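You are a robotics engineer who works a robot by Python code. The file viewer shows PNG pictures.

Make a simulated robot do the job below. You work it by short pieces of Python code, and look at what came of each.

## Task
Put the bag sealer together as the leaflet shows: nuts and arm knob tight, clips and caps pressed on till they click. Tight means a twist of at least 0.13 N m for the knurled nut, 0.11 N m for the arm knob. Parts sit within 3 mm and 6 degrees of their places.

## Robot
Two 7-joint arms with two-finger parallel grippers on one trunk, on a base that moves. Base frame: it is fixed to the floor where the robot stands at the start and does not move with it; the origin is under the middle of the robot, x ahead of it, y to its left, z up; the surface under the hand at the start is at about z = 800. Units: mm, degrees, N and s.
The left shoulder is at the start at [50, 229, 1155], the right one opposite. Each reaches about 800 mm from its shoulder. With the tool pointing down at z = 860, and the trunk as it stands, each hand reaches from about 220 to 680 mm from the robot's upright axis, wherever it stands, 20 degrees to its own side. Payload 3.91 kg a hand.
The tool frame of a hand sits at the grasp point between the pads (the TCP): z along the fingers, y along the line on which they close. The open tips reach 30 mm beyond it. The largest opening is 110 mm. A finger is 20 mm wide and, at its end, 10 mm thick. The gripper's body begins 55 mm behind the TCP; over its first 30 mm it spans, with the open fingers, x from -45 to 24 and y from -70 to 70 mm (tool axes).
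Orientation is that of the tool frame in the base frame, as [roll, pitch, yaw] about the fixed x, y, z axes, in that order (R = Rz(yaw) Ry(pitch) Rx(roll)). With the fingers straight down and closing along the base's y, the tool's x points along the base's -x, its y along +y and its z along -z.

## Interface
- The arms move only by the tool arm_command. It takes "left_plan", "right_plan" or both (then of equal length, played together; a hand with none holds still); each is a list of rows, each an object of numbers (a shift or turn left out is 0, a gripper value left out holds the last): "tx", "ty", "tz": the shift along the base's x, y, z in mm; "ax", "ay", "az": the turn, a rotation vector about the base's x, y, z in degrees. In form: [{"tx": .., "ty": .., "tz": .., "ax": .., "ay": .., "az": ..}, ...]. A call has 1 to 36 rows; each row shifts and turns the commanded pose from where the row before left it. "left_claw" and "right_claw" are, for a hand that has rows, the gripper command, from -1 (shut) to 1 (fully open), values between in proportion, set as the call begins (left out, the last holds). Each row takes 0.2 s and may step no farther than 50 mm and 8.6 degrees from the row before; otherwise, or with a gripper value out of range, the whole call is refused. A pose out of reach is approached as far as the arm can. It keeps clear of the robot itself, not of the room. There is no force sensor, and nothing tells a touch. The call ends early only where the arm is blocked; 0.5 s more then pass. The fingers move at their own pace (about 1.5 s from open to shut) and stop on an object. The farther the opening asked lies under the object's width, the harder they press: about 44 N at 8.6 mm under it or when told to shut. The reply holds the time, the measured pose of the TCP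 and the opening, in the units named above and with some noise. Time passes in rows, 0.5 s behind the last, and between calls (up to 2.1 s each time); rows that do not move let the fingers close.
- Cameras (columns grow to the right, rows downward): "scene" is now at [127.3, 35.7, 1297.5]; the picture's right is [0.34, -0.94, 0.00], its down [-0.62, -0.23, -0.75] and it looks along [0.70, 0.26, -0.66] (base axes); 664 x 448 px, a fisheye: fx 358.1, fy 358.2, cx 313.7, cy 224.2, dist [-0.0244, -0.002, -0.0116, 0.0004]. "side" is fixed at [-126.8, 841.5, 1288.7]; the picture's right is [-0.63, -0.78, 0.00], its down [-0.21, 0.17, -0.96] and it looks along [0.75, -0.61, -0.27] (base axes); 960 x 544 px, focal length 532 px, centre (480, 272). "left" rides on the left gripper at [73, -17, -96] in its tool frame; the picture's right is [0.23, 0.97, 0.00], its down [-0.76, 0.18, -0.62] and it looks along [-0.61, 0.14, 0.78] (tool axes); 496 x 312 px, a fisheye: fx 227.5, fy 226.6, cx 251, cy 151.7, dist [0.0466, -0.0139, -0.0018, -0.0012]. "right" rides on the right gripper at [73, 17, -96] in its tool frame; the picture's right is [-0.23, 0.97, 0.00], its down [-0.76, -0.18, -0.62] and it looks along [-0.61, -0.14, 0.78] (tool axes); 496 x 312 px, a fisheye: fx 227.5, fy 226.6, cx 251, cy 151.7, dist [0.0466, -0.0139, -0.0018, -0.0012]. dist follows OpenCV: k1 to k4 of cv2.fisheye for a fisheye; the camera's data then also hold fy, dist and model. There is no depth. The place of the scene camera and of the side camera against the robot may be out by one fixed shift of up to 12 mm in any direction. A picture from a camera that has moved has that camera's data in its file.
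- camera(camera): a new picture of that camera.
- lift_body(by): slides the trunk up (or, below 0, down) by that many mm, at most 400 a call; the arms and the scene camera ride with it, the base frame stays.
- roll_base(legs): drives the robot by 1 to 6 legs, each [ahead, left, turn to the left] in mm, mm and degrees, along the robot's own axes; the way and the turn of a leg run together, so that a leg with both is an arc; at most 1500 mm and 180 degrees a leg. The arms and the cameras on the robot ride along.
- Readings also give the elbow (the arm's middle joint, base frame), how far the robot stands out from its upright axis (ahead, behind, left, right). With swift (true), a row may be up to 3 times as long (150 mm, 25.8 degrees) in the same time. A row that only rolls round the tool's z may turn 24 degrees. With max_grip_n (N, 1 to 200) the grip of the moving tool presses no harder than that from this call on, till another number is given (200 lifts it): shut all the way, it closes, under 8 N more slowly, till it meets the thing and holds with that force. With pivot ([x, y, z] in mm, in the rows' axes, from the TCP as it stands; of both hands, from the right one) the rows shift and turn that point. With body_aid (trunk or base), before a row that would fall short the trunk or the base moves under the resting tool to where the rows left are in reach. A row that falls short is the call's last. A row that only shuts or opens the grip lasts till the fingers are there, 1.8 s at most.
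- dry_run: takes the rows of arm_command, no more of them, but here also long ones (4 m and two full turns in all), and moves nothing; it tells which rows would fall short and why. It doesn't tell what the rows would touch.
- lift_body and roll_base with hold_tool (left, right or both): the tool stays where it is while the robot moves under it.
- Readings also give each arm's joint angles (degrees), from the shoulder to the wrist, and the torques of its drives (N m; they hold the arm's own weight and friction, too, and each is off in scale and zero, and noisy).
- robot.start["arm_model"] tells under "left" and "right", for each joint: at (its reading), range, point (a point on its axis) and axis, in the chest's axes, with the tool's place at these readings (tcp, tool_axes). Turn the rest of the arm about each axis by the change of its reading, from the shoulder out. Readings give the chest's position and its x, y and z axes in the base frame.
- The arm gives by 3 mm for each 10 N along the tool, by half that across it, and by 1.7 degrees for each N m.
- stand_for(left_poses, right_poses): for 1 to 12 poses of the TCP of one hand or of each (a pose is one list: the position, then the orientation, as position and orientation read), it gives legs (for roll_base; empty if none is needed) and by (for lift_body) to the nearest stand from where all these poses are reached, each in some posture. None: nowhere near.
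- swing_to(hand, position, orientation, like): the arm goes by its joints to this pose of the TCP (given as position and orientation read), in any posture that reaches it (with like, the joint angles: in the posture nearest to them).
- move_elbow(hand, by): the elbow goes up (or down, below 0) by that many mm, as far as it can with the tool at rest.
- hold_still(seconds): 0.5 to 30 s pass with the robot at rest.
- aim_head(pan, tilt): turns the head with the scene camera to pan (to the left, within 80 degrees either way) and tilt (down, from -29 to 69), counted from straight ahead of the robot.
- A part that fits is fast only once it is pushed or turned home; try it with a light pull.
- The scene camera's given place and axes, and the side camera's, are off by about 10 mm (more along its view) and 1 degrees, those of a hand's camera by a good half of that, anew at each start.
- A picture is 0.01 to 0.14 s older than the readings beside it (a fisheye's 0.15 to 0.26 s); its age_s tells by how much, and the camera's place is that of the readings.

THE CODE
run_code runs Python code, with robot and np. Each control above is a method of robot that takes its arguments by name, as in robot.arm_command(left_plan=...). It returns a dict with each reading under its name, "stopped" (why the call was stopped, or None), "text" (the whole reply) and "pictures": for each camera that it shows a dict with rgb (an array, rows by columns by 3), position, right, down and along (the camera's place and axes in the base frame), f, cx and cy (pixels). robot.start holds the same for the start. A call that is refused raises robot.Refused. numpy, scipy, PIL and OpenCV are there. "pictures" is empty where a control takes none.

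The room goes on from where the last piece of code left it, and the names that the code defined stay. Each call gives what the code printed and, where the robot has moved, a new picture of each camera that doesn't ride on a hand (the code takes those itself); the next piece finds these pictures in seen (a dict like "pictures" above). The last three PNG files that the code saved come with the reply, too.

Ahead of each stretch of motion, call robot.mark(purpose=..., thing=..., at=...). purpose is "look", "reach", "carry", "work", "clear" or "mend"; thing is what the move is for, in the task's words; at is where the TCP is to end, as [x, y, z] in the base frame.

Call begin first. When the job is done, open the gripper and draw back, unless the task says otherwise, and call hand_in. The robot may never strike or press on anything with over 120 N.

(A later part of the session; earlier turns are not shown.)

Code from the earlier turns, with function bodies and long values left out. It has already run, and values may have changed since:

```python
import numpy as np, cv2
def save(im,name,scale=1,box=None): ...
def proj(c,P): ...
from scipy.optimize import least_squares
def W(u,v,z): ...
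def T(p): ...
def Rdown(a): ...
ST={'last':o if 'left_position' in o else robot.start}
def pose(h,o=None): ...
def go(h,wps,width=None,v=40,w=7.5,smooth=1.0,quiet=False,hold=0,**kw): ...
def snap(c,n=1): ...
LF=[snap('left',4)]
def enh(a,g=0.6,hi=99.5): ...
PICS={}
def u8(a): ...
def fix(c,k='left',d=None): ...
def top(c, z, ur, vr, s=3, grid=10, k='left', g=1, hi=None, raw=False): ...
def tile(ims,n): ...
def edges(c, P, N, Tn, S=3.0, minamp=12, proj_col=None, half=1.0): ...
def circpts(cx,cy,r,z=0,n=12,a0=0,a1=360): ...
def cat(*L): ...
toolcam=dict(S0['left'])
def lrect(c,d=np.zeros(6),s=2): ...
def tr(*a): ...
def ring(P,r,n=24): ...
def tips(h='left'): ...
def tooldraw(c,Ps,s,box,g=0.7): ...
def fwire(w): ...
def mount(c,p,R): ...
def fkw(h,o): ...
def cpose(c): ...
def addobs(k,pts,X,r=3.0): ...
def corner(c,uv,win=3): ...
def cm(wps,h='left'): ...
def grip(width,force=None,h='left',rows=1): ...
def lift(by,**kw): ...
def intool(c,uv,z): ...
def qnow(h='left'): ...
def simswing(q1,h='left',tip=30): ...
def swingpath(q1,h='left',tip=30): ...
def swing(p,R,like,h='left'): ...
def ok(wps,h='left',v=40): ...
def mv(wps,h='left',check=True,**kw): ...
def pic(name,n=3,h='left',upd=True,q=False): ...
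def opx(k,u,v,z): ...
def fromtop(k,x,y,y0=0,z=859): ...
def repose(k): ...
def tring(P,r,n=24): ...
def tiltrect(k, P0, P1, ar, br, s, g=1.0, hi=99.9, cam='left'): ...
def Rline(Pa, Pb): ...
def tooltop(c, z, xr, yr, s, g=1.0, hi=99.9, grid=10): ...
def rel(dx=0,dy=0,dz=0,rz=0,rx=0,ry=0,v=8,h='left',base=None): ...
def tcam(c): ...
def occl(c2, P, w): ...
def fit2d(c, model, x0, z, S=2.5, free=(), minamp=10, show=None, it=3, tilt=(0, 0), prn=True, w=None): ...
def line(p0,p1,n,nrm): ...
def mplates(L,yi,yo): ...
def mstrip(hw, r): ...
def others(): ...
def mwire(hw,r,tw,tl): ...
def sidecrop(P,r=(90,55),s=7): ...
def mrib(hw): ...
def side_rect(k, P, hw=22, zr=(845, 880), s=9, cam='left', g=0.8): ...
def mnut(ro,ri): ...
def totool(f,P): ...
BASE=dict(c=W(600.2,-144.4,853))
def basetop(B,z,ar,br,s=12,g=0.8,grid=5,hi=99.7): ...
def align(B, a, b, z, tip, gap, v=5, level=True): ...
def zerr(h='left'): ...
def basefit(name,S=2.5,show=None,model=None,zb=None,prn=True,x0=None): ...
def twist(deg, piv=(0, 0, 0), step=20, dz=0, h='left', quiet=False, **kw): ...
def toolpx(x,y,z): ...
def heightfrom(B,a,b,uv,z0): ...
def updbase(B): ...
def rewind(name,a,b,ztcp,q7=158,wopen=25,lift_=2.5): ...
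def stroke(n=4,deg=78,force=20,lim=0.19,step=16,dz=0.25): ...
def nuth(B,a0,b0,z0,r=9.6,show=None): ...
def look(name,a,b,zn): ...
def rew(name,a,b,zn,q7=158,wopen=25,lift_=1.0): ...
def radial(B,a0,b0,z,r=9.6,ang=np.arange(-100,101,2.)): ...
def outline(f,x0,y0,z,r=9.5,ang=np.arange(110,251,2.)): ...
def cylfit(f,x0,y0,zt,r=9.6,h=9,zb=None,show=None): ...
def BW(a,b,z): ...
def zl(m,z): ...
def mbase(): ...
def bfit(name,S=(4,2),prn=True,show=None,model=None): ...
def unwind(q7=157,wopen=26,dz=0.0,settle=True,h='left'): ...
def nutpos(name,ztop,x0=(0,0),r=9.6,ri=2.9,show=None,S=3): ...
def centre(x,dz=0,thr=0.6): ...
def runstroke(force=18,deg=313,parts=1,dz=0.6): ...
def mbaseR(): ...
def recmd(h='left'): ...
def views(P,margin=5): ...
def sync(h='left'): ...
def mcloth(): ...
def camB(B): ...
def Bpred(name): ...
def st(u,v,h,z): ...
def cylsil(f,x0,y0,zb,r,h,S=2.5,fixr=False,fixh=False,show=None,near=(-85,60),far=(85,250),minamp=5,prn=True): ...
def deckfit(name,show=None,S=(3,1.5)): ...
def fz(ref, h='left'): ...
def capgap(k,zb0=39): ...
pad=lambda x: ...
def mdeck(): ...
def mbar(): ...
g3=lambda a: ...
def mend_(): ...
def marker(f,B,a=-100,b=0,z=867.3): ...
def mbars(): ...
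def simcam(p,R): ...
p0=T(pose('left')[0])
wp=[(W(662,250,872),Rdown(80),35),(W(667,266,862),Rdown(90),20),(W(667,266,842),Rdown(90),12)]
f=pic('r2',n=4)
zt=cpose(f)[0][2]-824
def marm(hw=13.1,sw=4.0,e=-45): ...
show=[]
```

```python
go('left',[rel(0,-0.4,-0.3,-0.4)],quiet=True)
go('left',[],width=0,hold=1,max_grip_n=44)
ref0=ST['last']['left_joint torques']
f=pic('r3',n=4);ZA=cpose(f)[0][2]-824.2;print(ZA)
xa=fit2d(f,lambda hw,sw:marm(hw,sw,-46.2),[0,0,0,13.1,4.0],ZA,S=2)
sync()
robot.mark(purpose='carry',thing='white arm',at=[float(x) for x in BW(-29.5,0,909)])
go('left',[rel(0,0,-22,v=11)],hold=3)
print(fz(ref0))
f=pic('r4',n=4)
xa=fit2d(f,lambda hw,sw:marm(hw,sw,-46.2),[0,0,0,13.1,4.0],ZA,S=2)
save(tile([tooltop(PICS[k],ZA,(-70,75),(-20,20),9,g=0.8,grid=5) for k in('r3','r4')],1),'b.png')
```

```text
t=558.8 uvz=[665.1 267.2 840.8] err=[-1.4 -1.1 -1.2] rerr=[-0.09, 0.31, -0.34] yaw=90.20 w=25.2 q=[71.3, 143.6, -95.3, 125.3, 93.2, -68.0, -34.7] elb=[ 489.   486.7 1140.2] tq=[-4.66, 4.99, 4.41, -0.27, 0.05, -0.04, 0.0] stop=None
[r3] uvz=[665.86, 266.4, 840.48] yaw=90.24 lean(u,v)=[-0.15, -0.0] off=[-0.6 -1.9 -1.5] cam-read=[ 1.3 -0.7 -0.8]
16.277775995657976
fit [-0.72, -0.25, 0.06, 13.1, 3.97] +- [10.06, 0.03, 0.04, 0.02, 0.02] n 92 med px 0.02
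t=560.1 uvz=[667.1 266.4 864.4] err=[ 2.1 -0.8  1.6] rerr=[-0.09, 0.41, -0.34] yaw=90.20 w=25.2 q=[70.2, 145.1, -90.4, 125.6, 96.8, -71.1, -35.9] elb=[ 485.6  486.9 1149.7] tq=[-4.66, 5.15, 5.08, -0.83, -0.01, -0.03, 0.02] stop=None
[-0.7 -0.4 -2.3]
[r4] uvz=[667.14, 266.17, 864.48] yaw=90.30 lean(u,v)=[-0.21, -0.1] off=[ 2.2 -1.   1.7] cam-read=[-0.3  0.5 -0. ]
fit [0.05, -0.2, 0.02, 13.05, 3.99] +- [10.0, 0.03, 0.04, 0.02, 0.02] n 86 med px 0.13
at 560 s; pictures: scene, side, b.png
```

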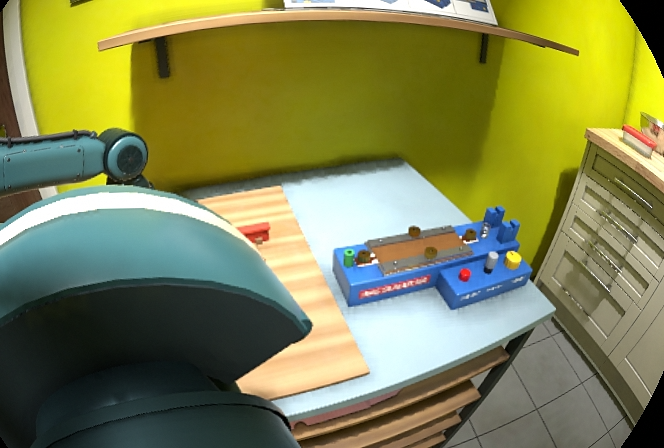

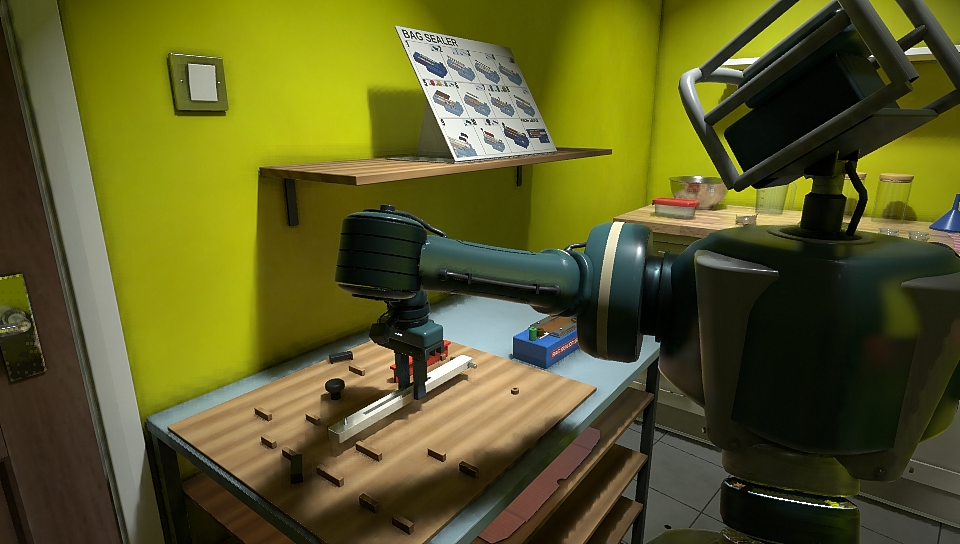

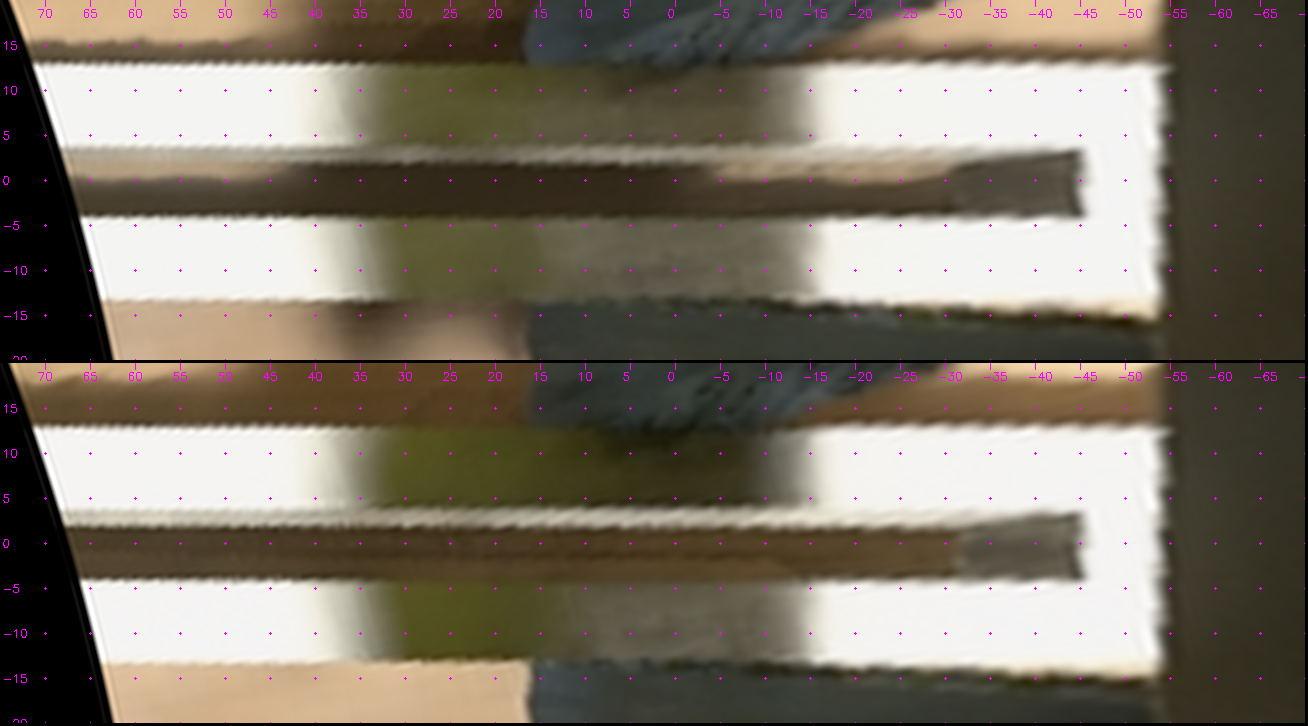

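```python
sync();BASE['th']=2.95
Rb=Rdown(90-BASE['th']+0.25);pg=T(BW(-30.3,0.3,0));print(pg)
p0=T(pose('left')[0])
wp=[(W(662,235,905),None,30),(W(645,130,928),Rdown(89),40),(W(606,-130,930),Rb,40),(W(pg[0],pg[1]+1.5,927),Rb,20)]
mv(wp,hold=4)
f=pic('r5',n=5)
def mbars2(): return cat(line((-50,-36.6),(-14,-36.6),12,(0,-1)),line((14,-36.6),(50,-36.6),12,(0,-1)),line((-50,36),(-14,36),12,(0,1)),line((14,36),(50,36),12,(0,1)))
Bp=Bpred('r5')
save(enh(f['rgb'],0.7),'a.png',scale=2)
save(tile([basetop(Bp,859.5,(-200,70),(-105,60),4.5,grid=10)],1),'b.png');print(camB(Bp))
```

```text
[ 598.  -175.7    0. ]
t=564.0 uvz=[ 596.1 -171.9  925.9] err=[-1.6  1.5 -0.9] rerr=[0.2, 0.09, -0.2] yaw=87.10 w=25.2 q=[76.1, 58.0, -61.0, 90.7, 82.7, -107.2, 11.6] elb=[ 647.1  109.2 1030.3] tq=[12.69, 3.25, 5.83, 1.29, 0.05, -0.06, 0.0] stop=None
[r5] uvz=[596.92, -173.21, 926.05] yaw=87.22 lean(u,v)=[-0.07, 0.14] off=[-0.8  0.2 -0.8] cam-read=[ 1.3 -1.6  0.1]
[  38.2  -11.5 1021.9]
at 564 s; pictures: scene, side, a.png, b.png
```

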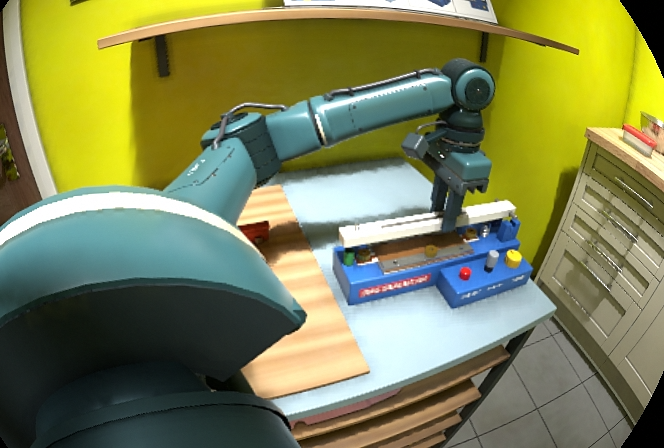

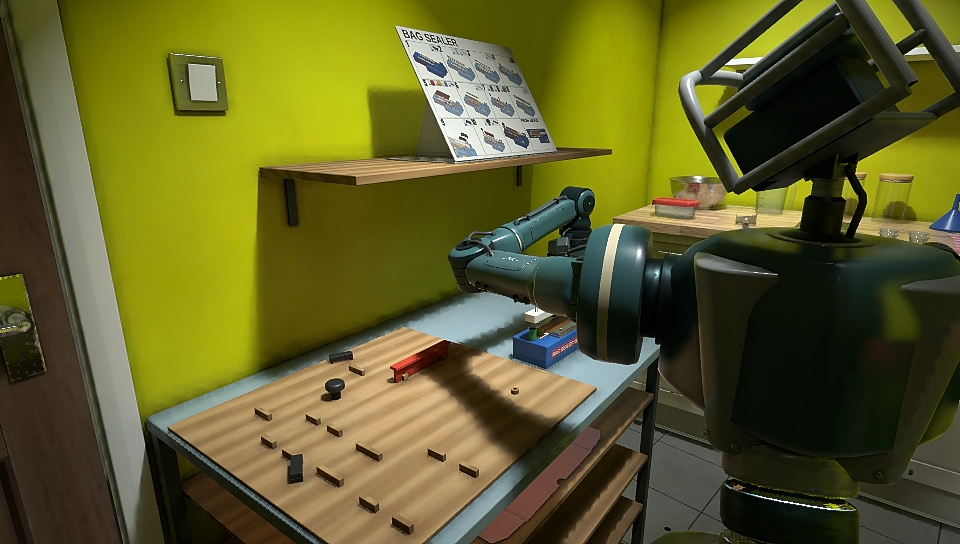

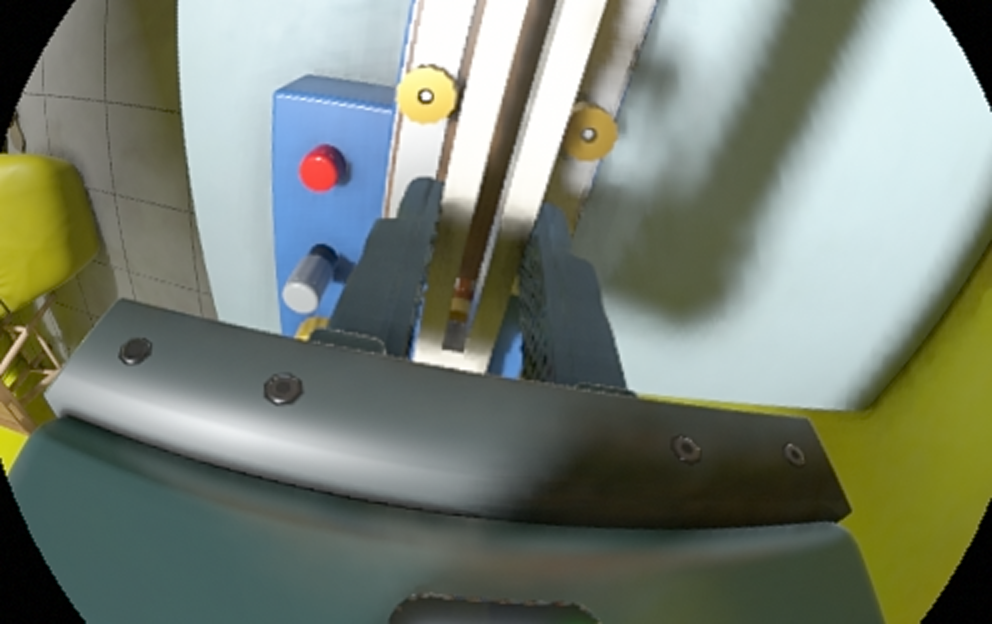

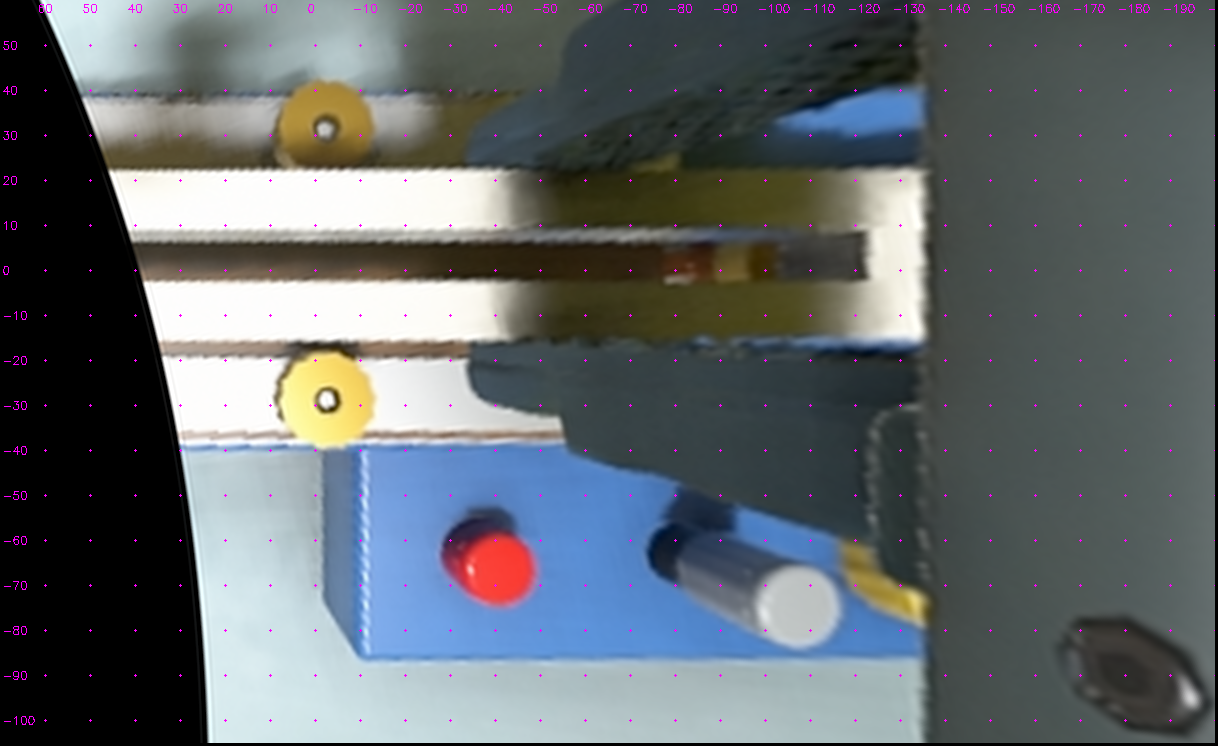

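```python
def atz(m,z,zb=859.5):
    P,N,Tn=m;P=P.copy();P[:,2]=zb-z;return P,N,Tn
def mtop(): return cat(atz(circpts(0,28.2,9.6,n=30,a0=-20,a1=200),871.6),atz(circpts(0,-28.2,9.6,n=36,a0=100,a1=280),871.6),atz(circpts(0,28.2,2.9,n=12),871.6),atz(circpts(0,-28.2,2.9,n=12),871.6),
   atz(line((-22,-97.3),(-150,-97.3),40,(0,-1)),840.4),atz(line((-16.4,-92),(-16.4,-55),14,(1,0)),840.4))
show=[];B5=basefit('r5',S=3,model=mtop,zb=859.5,show=show)
print('pin target',B5(-170.5,0,884),'left end',B5(125,0,884),'ang',B5.th)
xa=fit2d(f,lambda hw,sw:marm(hw,sw,-46.2),[0,0,0,13.1,4.0],ZA,S=2)
save(tooldraw(f,show,4,(120,0,340,190)),'a.png')
save(tile([basetop(B5,871.6,(-20,20),(-45,45),7,grid=5),basetop(B5,840.4,(-160,0),(-105,-35),4.5,grid=10),tooltop(f,ZA,(-55,-25),(-20,20),9,g=0.8,grid=5)],3),'b.png')
sc=snap('scene',6);save(enh(sc['rgb'],0.8),'c.png',scale=8,box=(450,185,540,260))
```

```text
fit [28.64, 2.03, -0.45] +- [0.05, 0.07, 0.04] n 121 med px 0.32
  [r5] base centre [600.25, -144.54, 855.2] turn vs table 2.34
pin target [-141.8    3.3   41.7] left end [153.7   1.   42.4] ang -0.44538785443061363
fit [-0.01, -0.25, 0.08, 13.11, 3.96] +- [10.0, 0.03, 0.03, 0.02, 0.02] n 96 med px 0.03
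at 564 s; pictures: a.png, c.png
```

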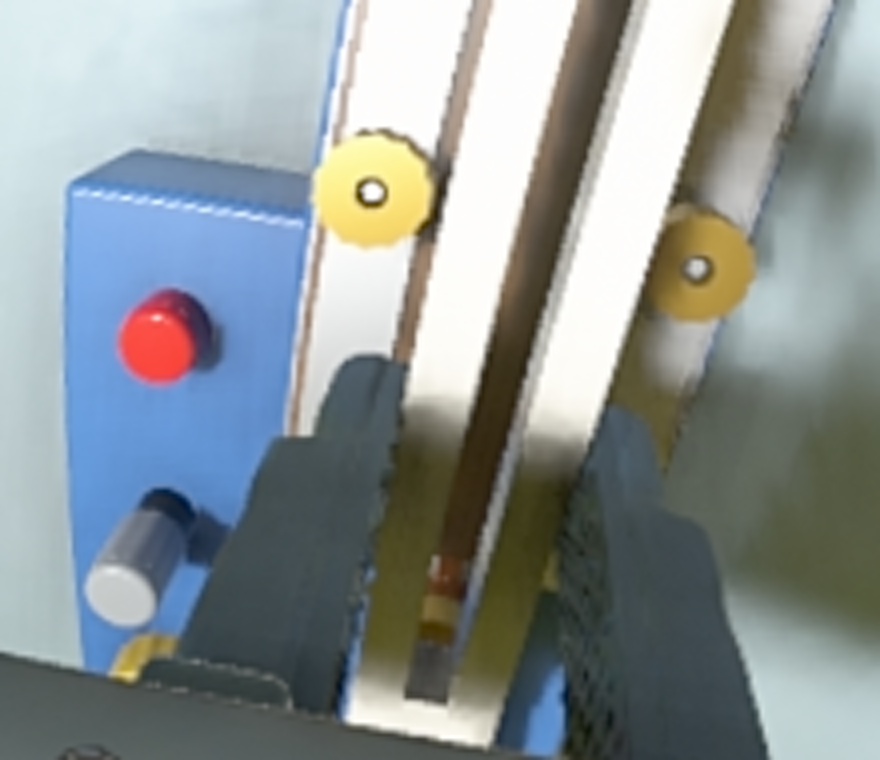

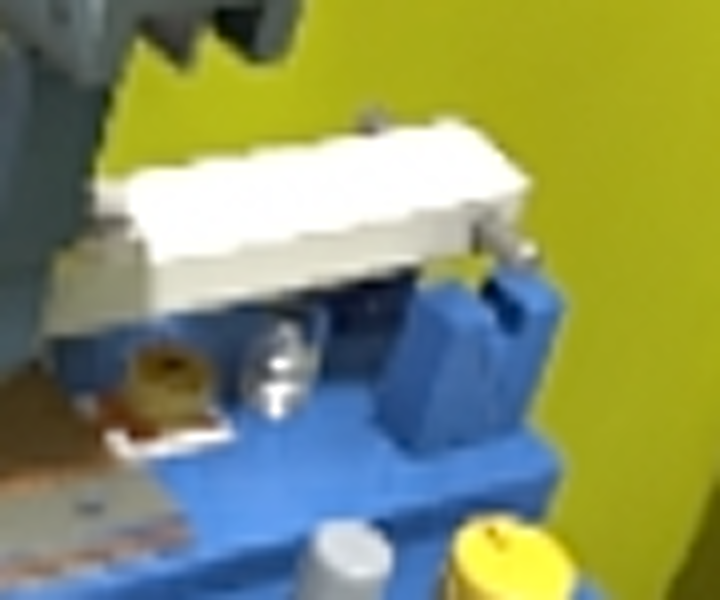

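```python
def lineang(B,p0,p1,z,nrm,S=3,n=40,minamp=6):
    c2=tcam(B.f);ts=np.linspace(0,1,n);ab=np.array([np.array(p0)*(1-t)+np.array(p1)*t for t in ts]);x=np.zeros(2)
    L=np.linalg.norm(np.subtract(p1,p0));s_=(ts-.5)*L
    def pts(x): return np.array([B(*(q+np.array(nrm)*(x[0]+x[1]*s)),z) for q,s in zip(ab,s_)])
    o=B(0,0,z);N=np.tile(B(*nrm,z)-o,(n,1));d=(np.subtract(p1,p0))/L;Tn=np.tile(B(*d,z)-o,(n,1))
    for it in range(3):
        P=pts(x);M,n2,okk,off=edges(c2,P,N,Tn,S if it==0 else 1.2,minamp)
        s=least_squares(lambda y:((proj(c2,pts(y))-M)*n2).sum(1)[okk]/0.2,x,loss='cauchy');x=s.x
    e0=np.array(p0)+np.array(nrm)*(x[0]-x[1]*L/2);e1=np.array(p1)+np.array(nrm)*(x[0]+x[1]*L/2)
    print('line',e0.round(2).tolist(),e1.round(2).tolist(),'tilt deg',round(np.degrees(x[1]),2),'n',okk.sum(),'med',round(np.median(np.abs(s.fun))*.2,2));return e0,e1
lineang(Bp,(-20,-96),(-150,-96),840.4,(0,-1))
lineang(Bp,(28,-38.7),(-50,-38.7),859.5,(0,-1),S=1.5)
lineang(Bp,(32,-19.2),(-30,-19.2),859.5,(0,1),S=1.5)
lineang(Bp,(45,39.3),(-25,39.3),859.5,(0,1),S=1.5)
lineang(Bp,(-16.4,-92),(-16.4,-48),840.4,(1,0))
for b in(28.2,-28.2):
    t=Bp(0,b,871.6);x=fit2d(f,lambda:cat(circpts(0,0,2.9,n=16),circpts(0,0,9.6,n=30,a0=100,a1=200 if b>0 else 300)),[t[0],t[1],0],t[2],S=3,minamp=6,prn=False);print(b,x[:2],t)
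print(Bp(-170.5,0,884),Bp(125,0,884))
save(tile([basetop(Bp,871.6,(-20,20),(-45,45),7,grid=5),basetop(Bp,840.4,(-160,0),(-105,-35),4.5,grid=10)],2),'b2.png')
```

```text
line [-20.0, -95.67] [-150.0, -95.01] tilt deg -0.29 n 40 med 0.09
line [28.0, -38.81] [-50.0, -38.73] tilt deg -0.06 n 38 med 0.13
line [32.0, -19.34] [-30.0, -19.7] tilt deg -0.33 n 36 med 0.01
line [45.0, 38.15] [-25.0, 38.86] tilt deg 0.58 n 25 med 0.13
line [-16.18, -92.0] [-15.91, -48.0] tilt deg 0.35 n 40 med 0.1
28.2 [28.3 29.7] [27.7 29.3 54.5]
-28.2 [ 28.2 -26.8] [ 27.8 -27.1  54.6]
[-142.7    0.6   41.7] [152.8   1.4  42.4]
at 564 s; pictures: b2.png
```

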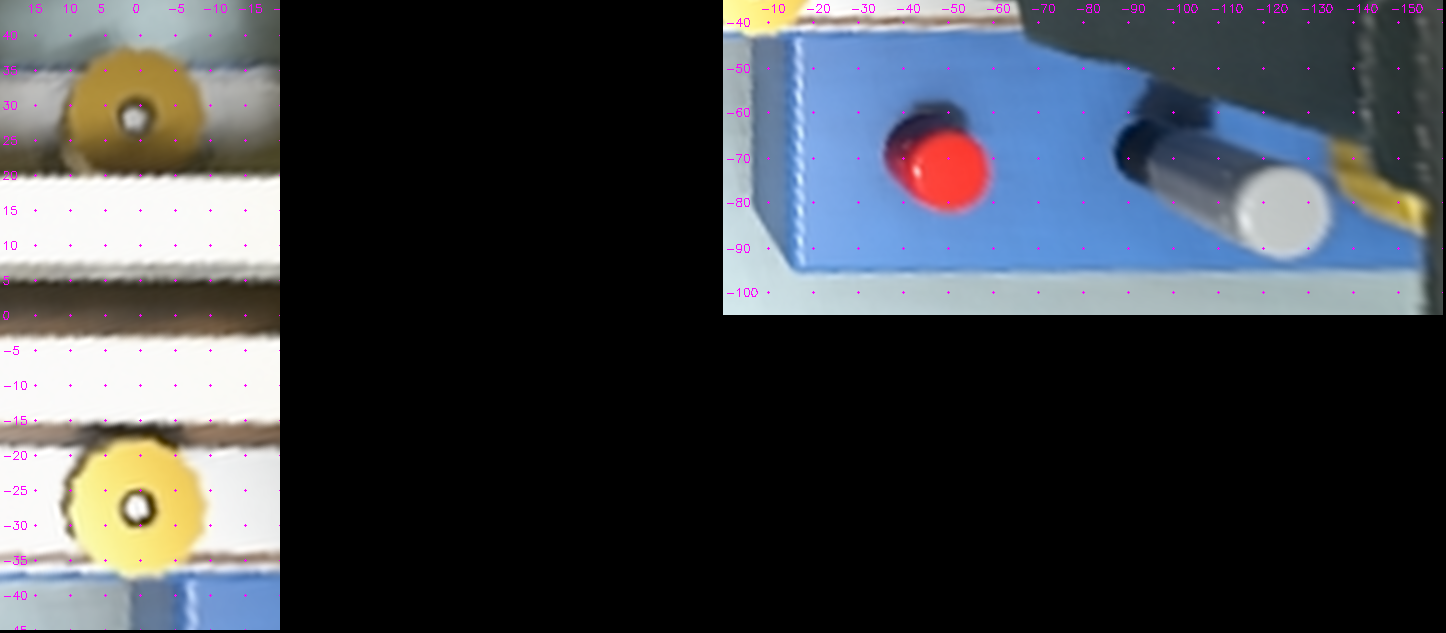

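```python
def nuts2(name,Bq=None):
    f=PICS[name];Bq=Bq or Bpred(name);o=[]
    for b in(28.2,-28.2):
        t=Bq(0,b,871.6);x=fit2d(f,lambda:cat(circpts(0,0,2.9,n=16),circpts(0,0,9.6,n=30,a0=100,a1=200 if b>0 else 300)),[t[0],t[1],0],t[2],S=3,minamp=6,prn=False);o.append(x[:2])
    o=np.array(o);d=o[0]-o[1];print('nuts',o.round(2).tolist(),'centre',o.mean(0).round(2).tolist(),'ang',round(-np.degrees(np.arctan2(d[0],d[1])),2),'z',round(t[2],1));return o.mean(0)
go('left',[rel(-2.05,1.7,3.0,-0.15,v=5)],hold=4)
f=pic('r6',n=5);Bp=Bpred('r6');nuts2('r6')
lineang(Bp,(-20,-96),(-150,-96),840.4,(0,-1));lineang(Bp,(-16.4,-92),(-16.4,-48),840.4,(1,0))
d=Bp(100,0,884)-Bp(0,0,884);print('Bp angle',np.degrees(np.arctan2(d[1],d[0])),Bp(-170.5,0,888.4),Bp(125,0,876.5))
sc=snap('scene',6);save(enh(sc['rgb'],0.8),'c.png',scale=8,box=(450,185,540,260))
```

```text
t=565.1 uvz=[ 598.6 -174.4  924. ] err=[-0.7  1.1  0.2] rerr=[0.2, 0.09, -0.35] yaw=87.10 w=25.2 q=[75.9, 57.7, -61.1, 89.8, 82.3, -106.8, 10.9] elb=[ 651.   108.2 1029.5] tq=[13.26, 3.02, 5.6, 1.15, 0.04, -0.04, -0.01] stop=None
[r6] uvz=[599.18, -175.77, 923.94] yaw=87.22 lean(u,v)=[-0.14, 0.15] off=[-0.2 -0.3  0.1] cam-read=[ 0.8 -1.8 -0.3]
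nuts [[30.64, 27.52], [30.41, -29.28]] centre [30.53, -0.88] ang -0.23 z 52.5
line [-20.0, -96.2] [-150.0, -95.55] tilt deg -0.29 n 40 med 0.09
line [-16.44, -92.0] [-16.09, -48.0] tilt deg 0.45 n 40 med 0.12
Bp angle 0.1684944139042136 [-140.2   -1.8   35.2] [155.2  -0.9  47.8]
at 565 s; pictures: scene, side, c.png
```

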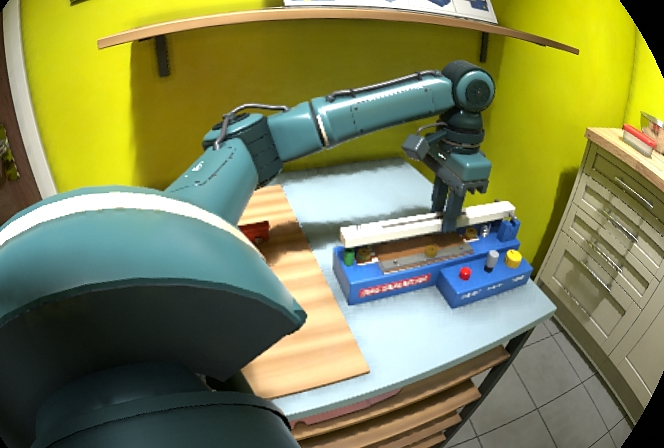

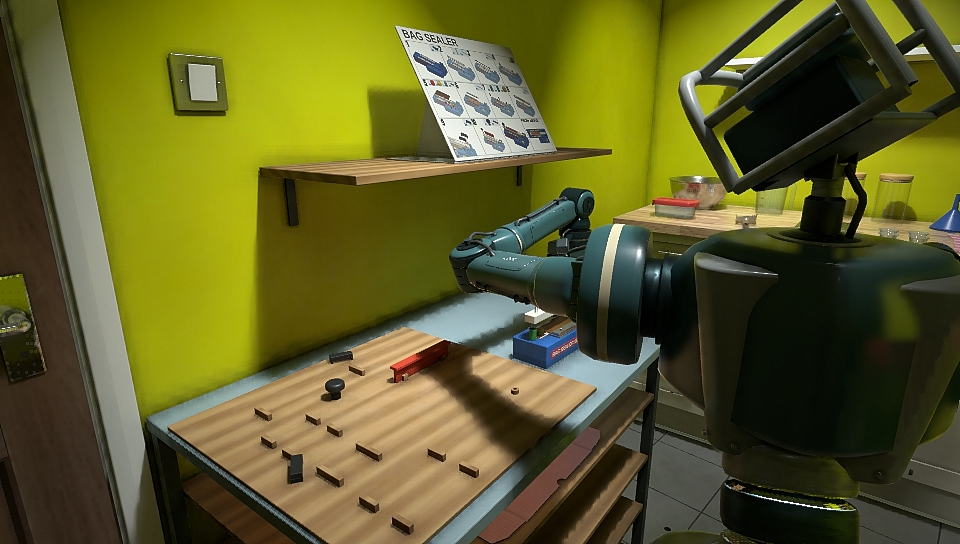

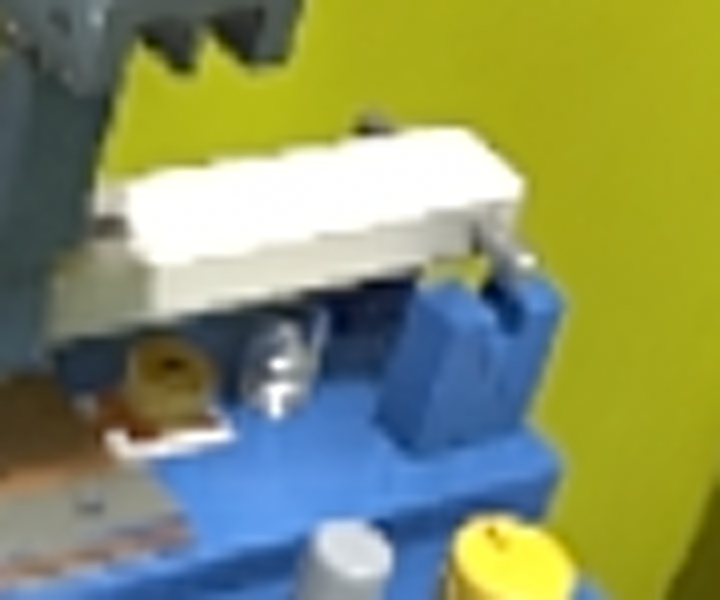

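```python
ref=ST['last']['left_joint torques']
go('left',[rel(0.1,-0.2,11,v=5)],hold=3)
print(np.round(np.subtract(ST['last']['left_joint torques'],ref),2),fz(ref))
f=pic('r7',n=4);nuts2('r7')
xa=fit2d(f,lambda hw,sw:marm(hw,sw,-46.2),[0,0,0,13.1,4.0],ZA,S=2)
sc=snap('scene',6);save(enh(sc['rgb'],0.8),'c.png',scale=8,box=(450,185,540,260))
save(tile([tooltop(PICS[k],ZA,(-70,75),(-20,20),9,g=0.8,grid=5) for k in('r6','r7')],1),'b.png')
```

```text
t=566.6 uvz=[ 599.1 -175.3  910.8] err=[-0.   0.1 -2. ] rerr=[0.1, 0.1, -0.25] yaw=87.20 w=25.2 q=[74.5, 57.9, -61.4, 90.1, 81.7, -105.3, 10.9] elb=[ 650.2  111.5 1026.4] tq=[13.83, 1.86, 5.85, 1.04, 0.04, 0.09, -0.04] stop=None
[ 0.6 -1.2  0.2 -0.1  0.   0.1 -0. ] [ 0.4  1.1 -0.5]
[r7] uvz=[599.16, -176.34, 910.81] yaw=87.30 lean(u,v)=[-0.14, 0.11] off=[ 0.  -0.9 -2. ] cam-read=[-0.2 -1.1 -0.2]
nuts [[31.23, 27.37], [31.12, -28.67]] centre [31.18, -0.65] ang -0.11 z 39.3
fit [25.41, -0.23, 0.05, 13.08, 3.92] +- [0.16, 0.02, 0.04, 0.02, 0.02] n 81 med px 0.08
at 567 s; pictures: scene, side, c.png, b.png
```

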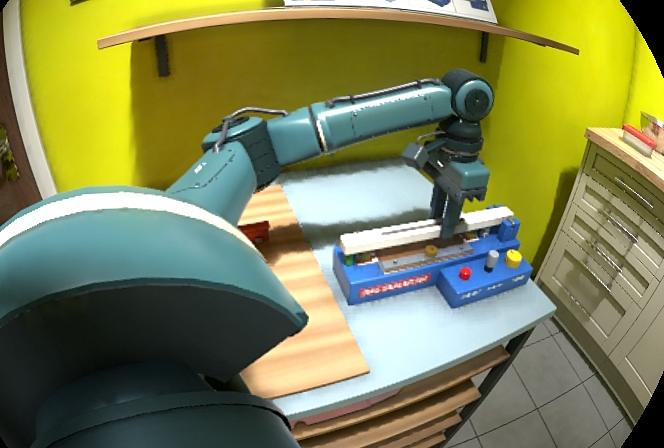

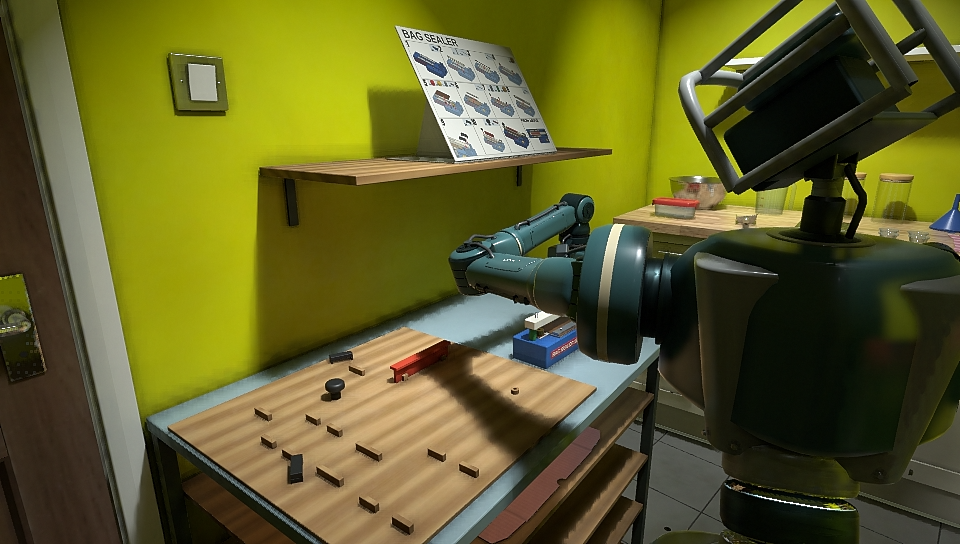

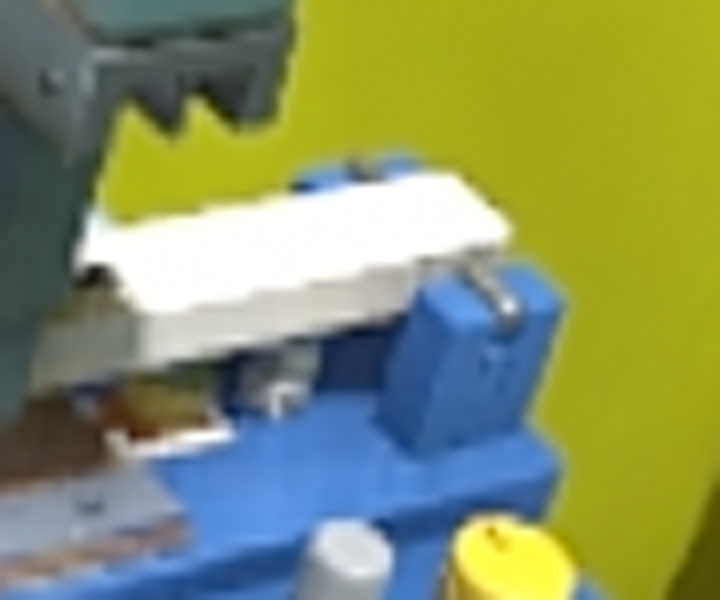

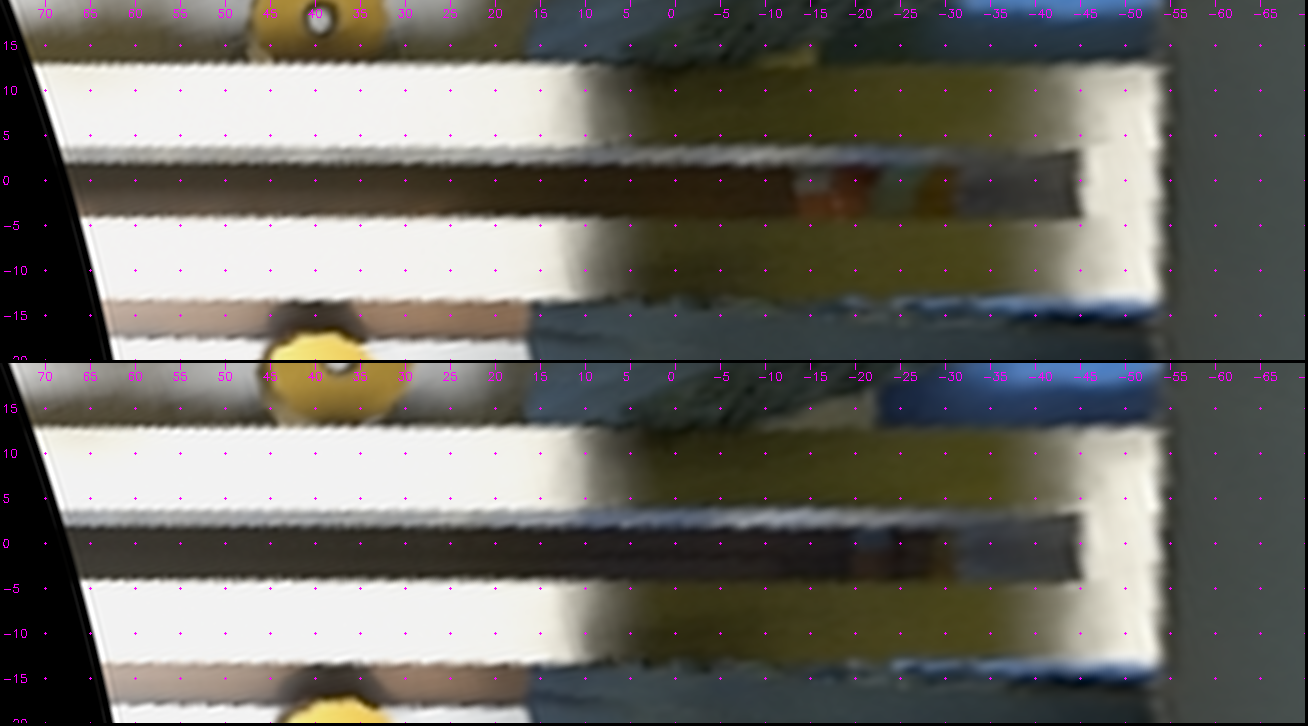

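```python
go('left',[rel(0.4,-0.2,3.6,v=4)],hold=3)
print(np.round(np.subtract(ST['last']['left_joint torques'],ref),2),fz(ref))
sc=snap('scene',6);save(enh(sc['rgb'],0.8),'c.png',scale=5,box=(325,185,540,290))
ims=[]
for (u,v) in((927,220),(679,495)):
    vs=views(W(u,v,815));print(vs[:10])
    for _,k,_,_ in vs[:8]:
        c=fix(PICS[k]);uv=proj(c,W(u,v,815))[0].astype(int);a=np.pad(c['rgb'],((80,80),(80,80),(0,0)))[uv[1]+45:uv[1]+115,uv[0]+45:uv[0]+115]
        a=cv2.resize(enh(a,0.5),None,fx=5,fy=5,interpolation=cv2.INTER_CUBIC);cv2.putText(a,k,(5,20),0,0.7,(255,0,255),2);ims.append(a)
    while len(ims)%4: ims.append(np.zeros_like(ims[0]))
save(tile(ims,4),'a.png')
```

```text
t=567.5 uvz=[ 598.4 -174.9  908.2] err=[-0.6  0.1 -1. ] rerr=[0.1, 0.1, -0.25] yaw=87.20 w=25.2 q=[74.1, 58.0, -61.5, 90.2, 81.5, -104.8, 10.9] elb=[ 648.5  112.7 1023.7] tq=[13.13, 2.65, 5.63, 1.26, 0.06, 0.09, -0.03] stop=None
[-0.1 -0.4  0.   0.1  0.   0.1 -0. ] [0.4 0.6 0.3]
[(192, 'w2', 40, [793.0, 283.0, 938.0]), (207, 'w3', 43, [791.0, 283.0, 957.0]), (212, 'p1', 36, [839.0, 73.0, 939.0]), (212, 'p2', 36, [840.0, 72.0, 939.0]), (213, 'g1', 43, [802.0, 126.0, 959.0]), (238, 'w1', 48, [790.0, 301.0, 992.0]), (317, 'r2', 22, [657.0, 333.0, 936.0]), (318, 'r3', 22, [655.0, 333.0, 936.0]), (327, 'r4', 26, [657.0, 333.0, 960.0]), (389, 's5', 24, [596.0, 350.0, 973.0])]
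[(223, 'm2', 35, [497.0, 500.0, 943.0]), (225, 'm1', 35, [494.0, 497.0, 943.0]), (320, 'i1', 28, [934.0, 372.0, 965.0]), (456, 'f3', 20, [492.0, 109.0, 971.0]), (471, 'f2', 25, [494.0, 109.0, 1010.0]), (487, 'f6', 29, [491.0, 111.0, 1049.0]), (573, 'L0', 37, [324.0, 209.0, 1161.0])]
at 568 s; pictures: scene, side, c.png, a.png
```

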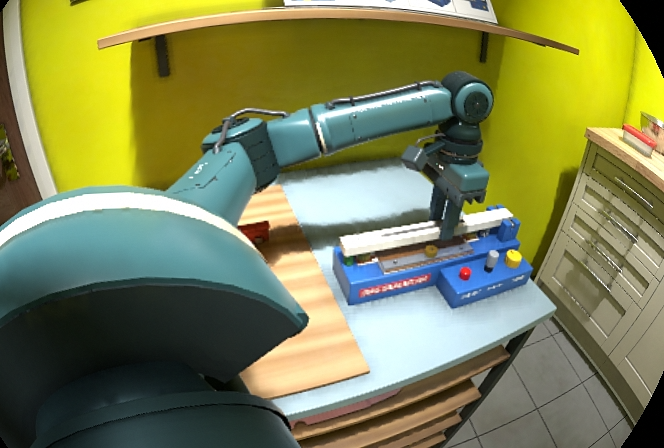

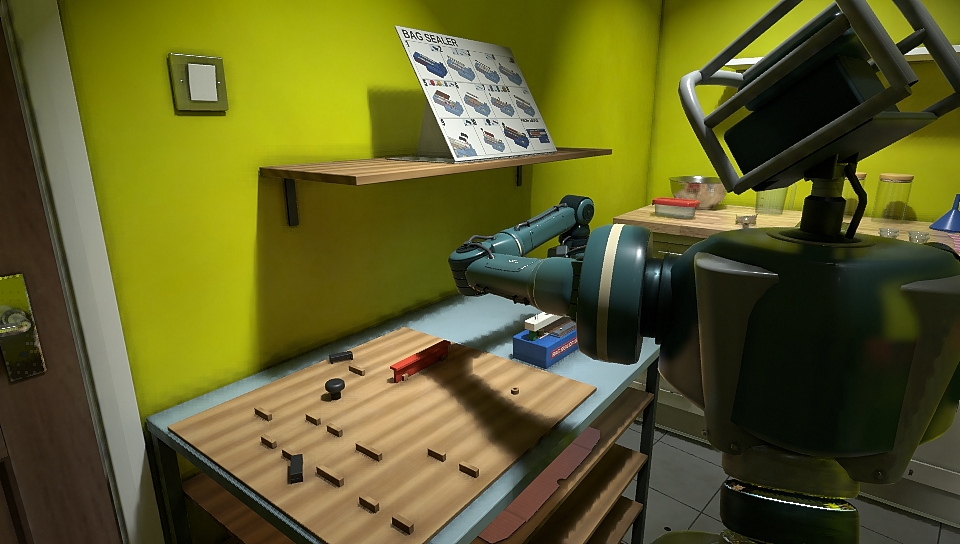

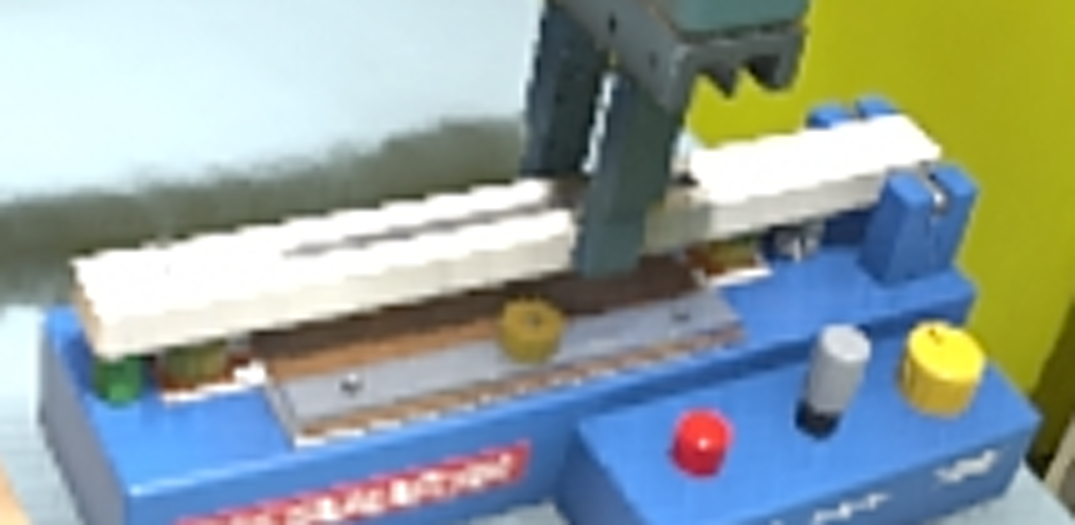

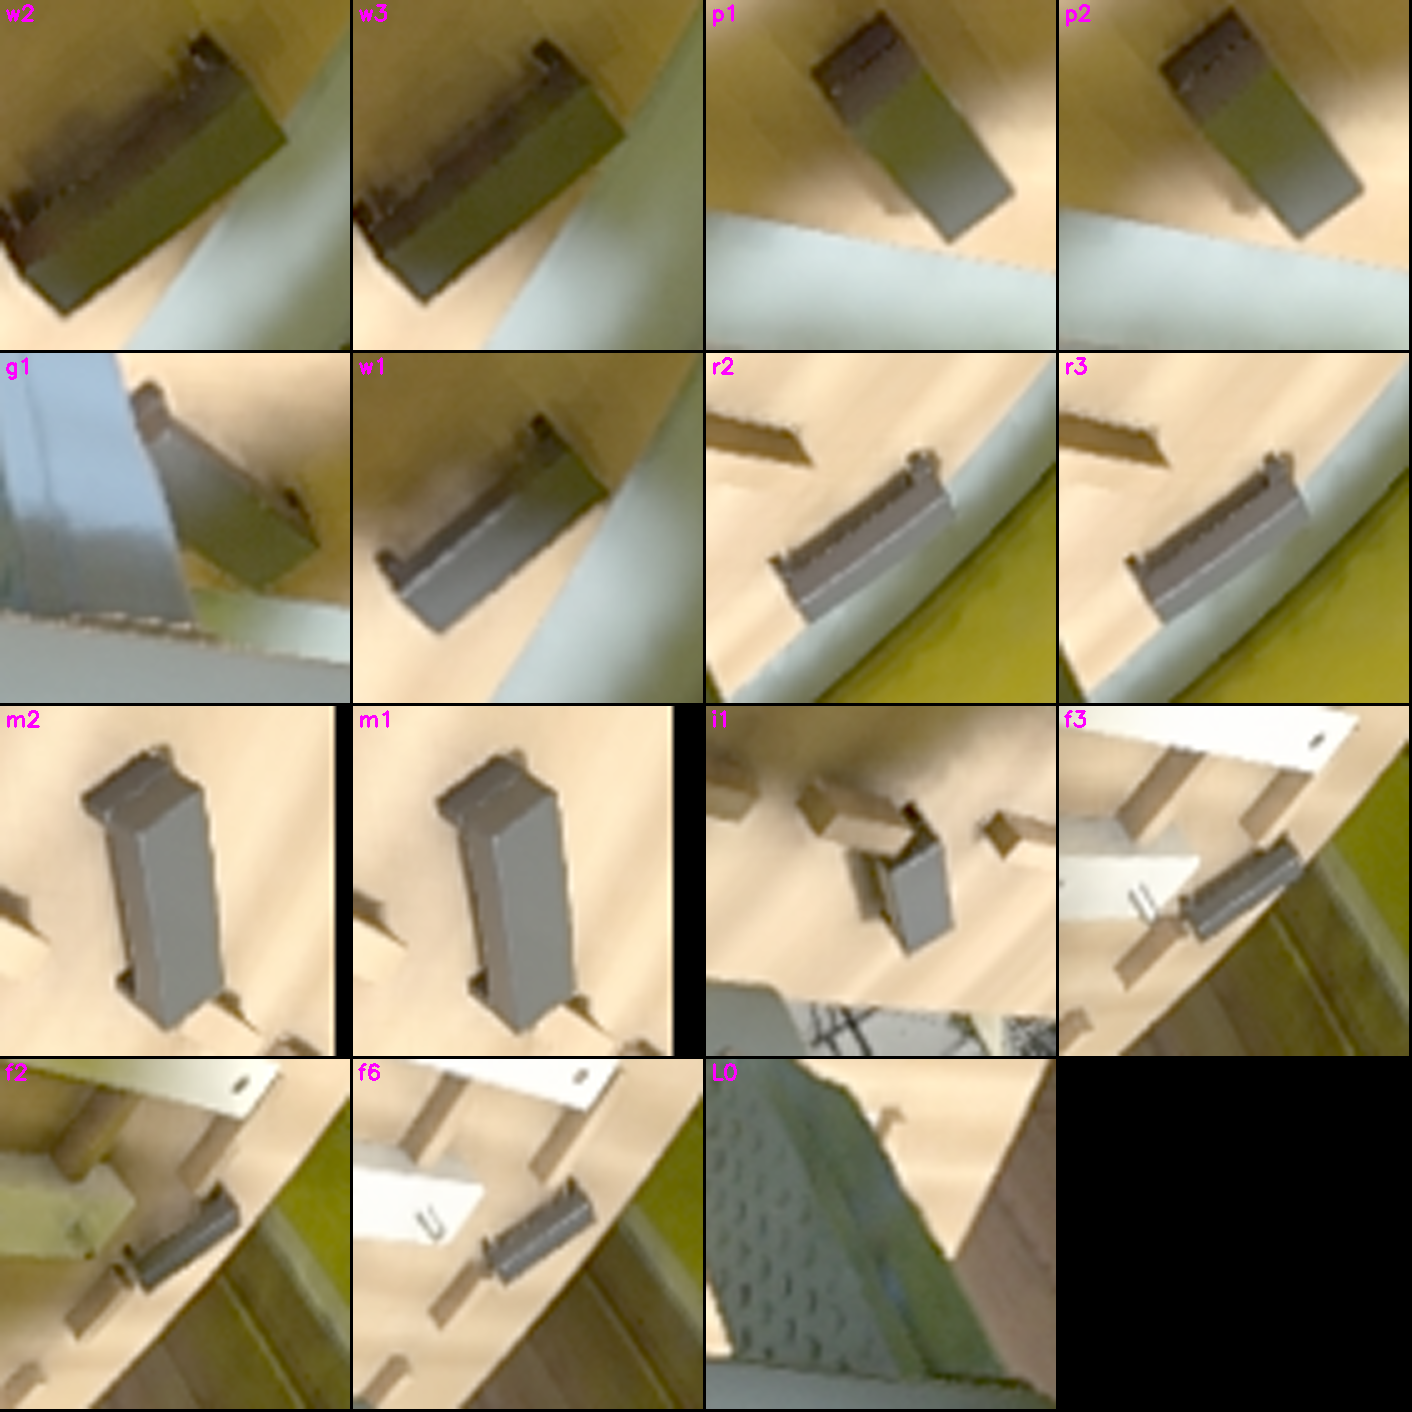

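```python
ims=[]
for z in(808.3,823):
    for k in('w2','p1','w1','r2'): ims.append(top(PICS[k],z,(895,965),(185,255),5,10,g=0.5,hi=99))
save(tile(ims,4),'a.png')
ims=[]
for z in(808.3,823):
    for k in('m1','i1','f6'): ims.append(top(PICS[k],z,(630,730),(445,545),4.4,10,g=0.7,hi=99))
save(tile(ims,3),'b.png')
save(g3(u8(lrect(LF[4],s=6)))[1280:1800,0:640],'c.png',scale=2)
```

```text
at 568 s; pictures: a.png, b.png, c.png
```

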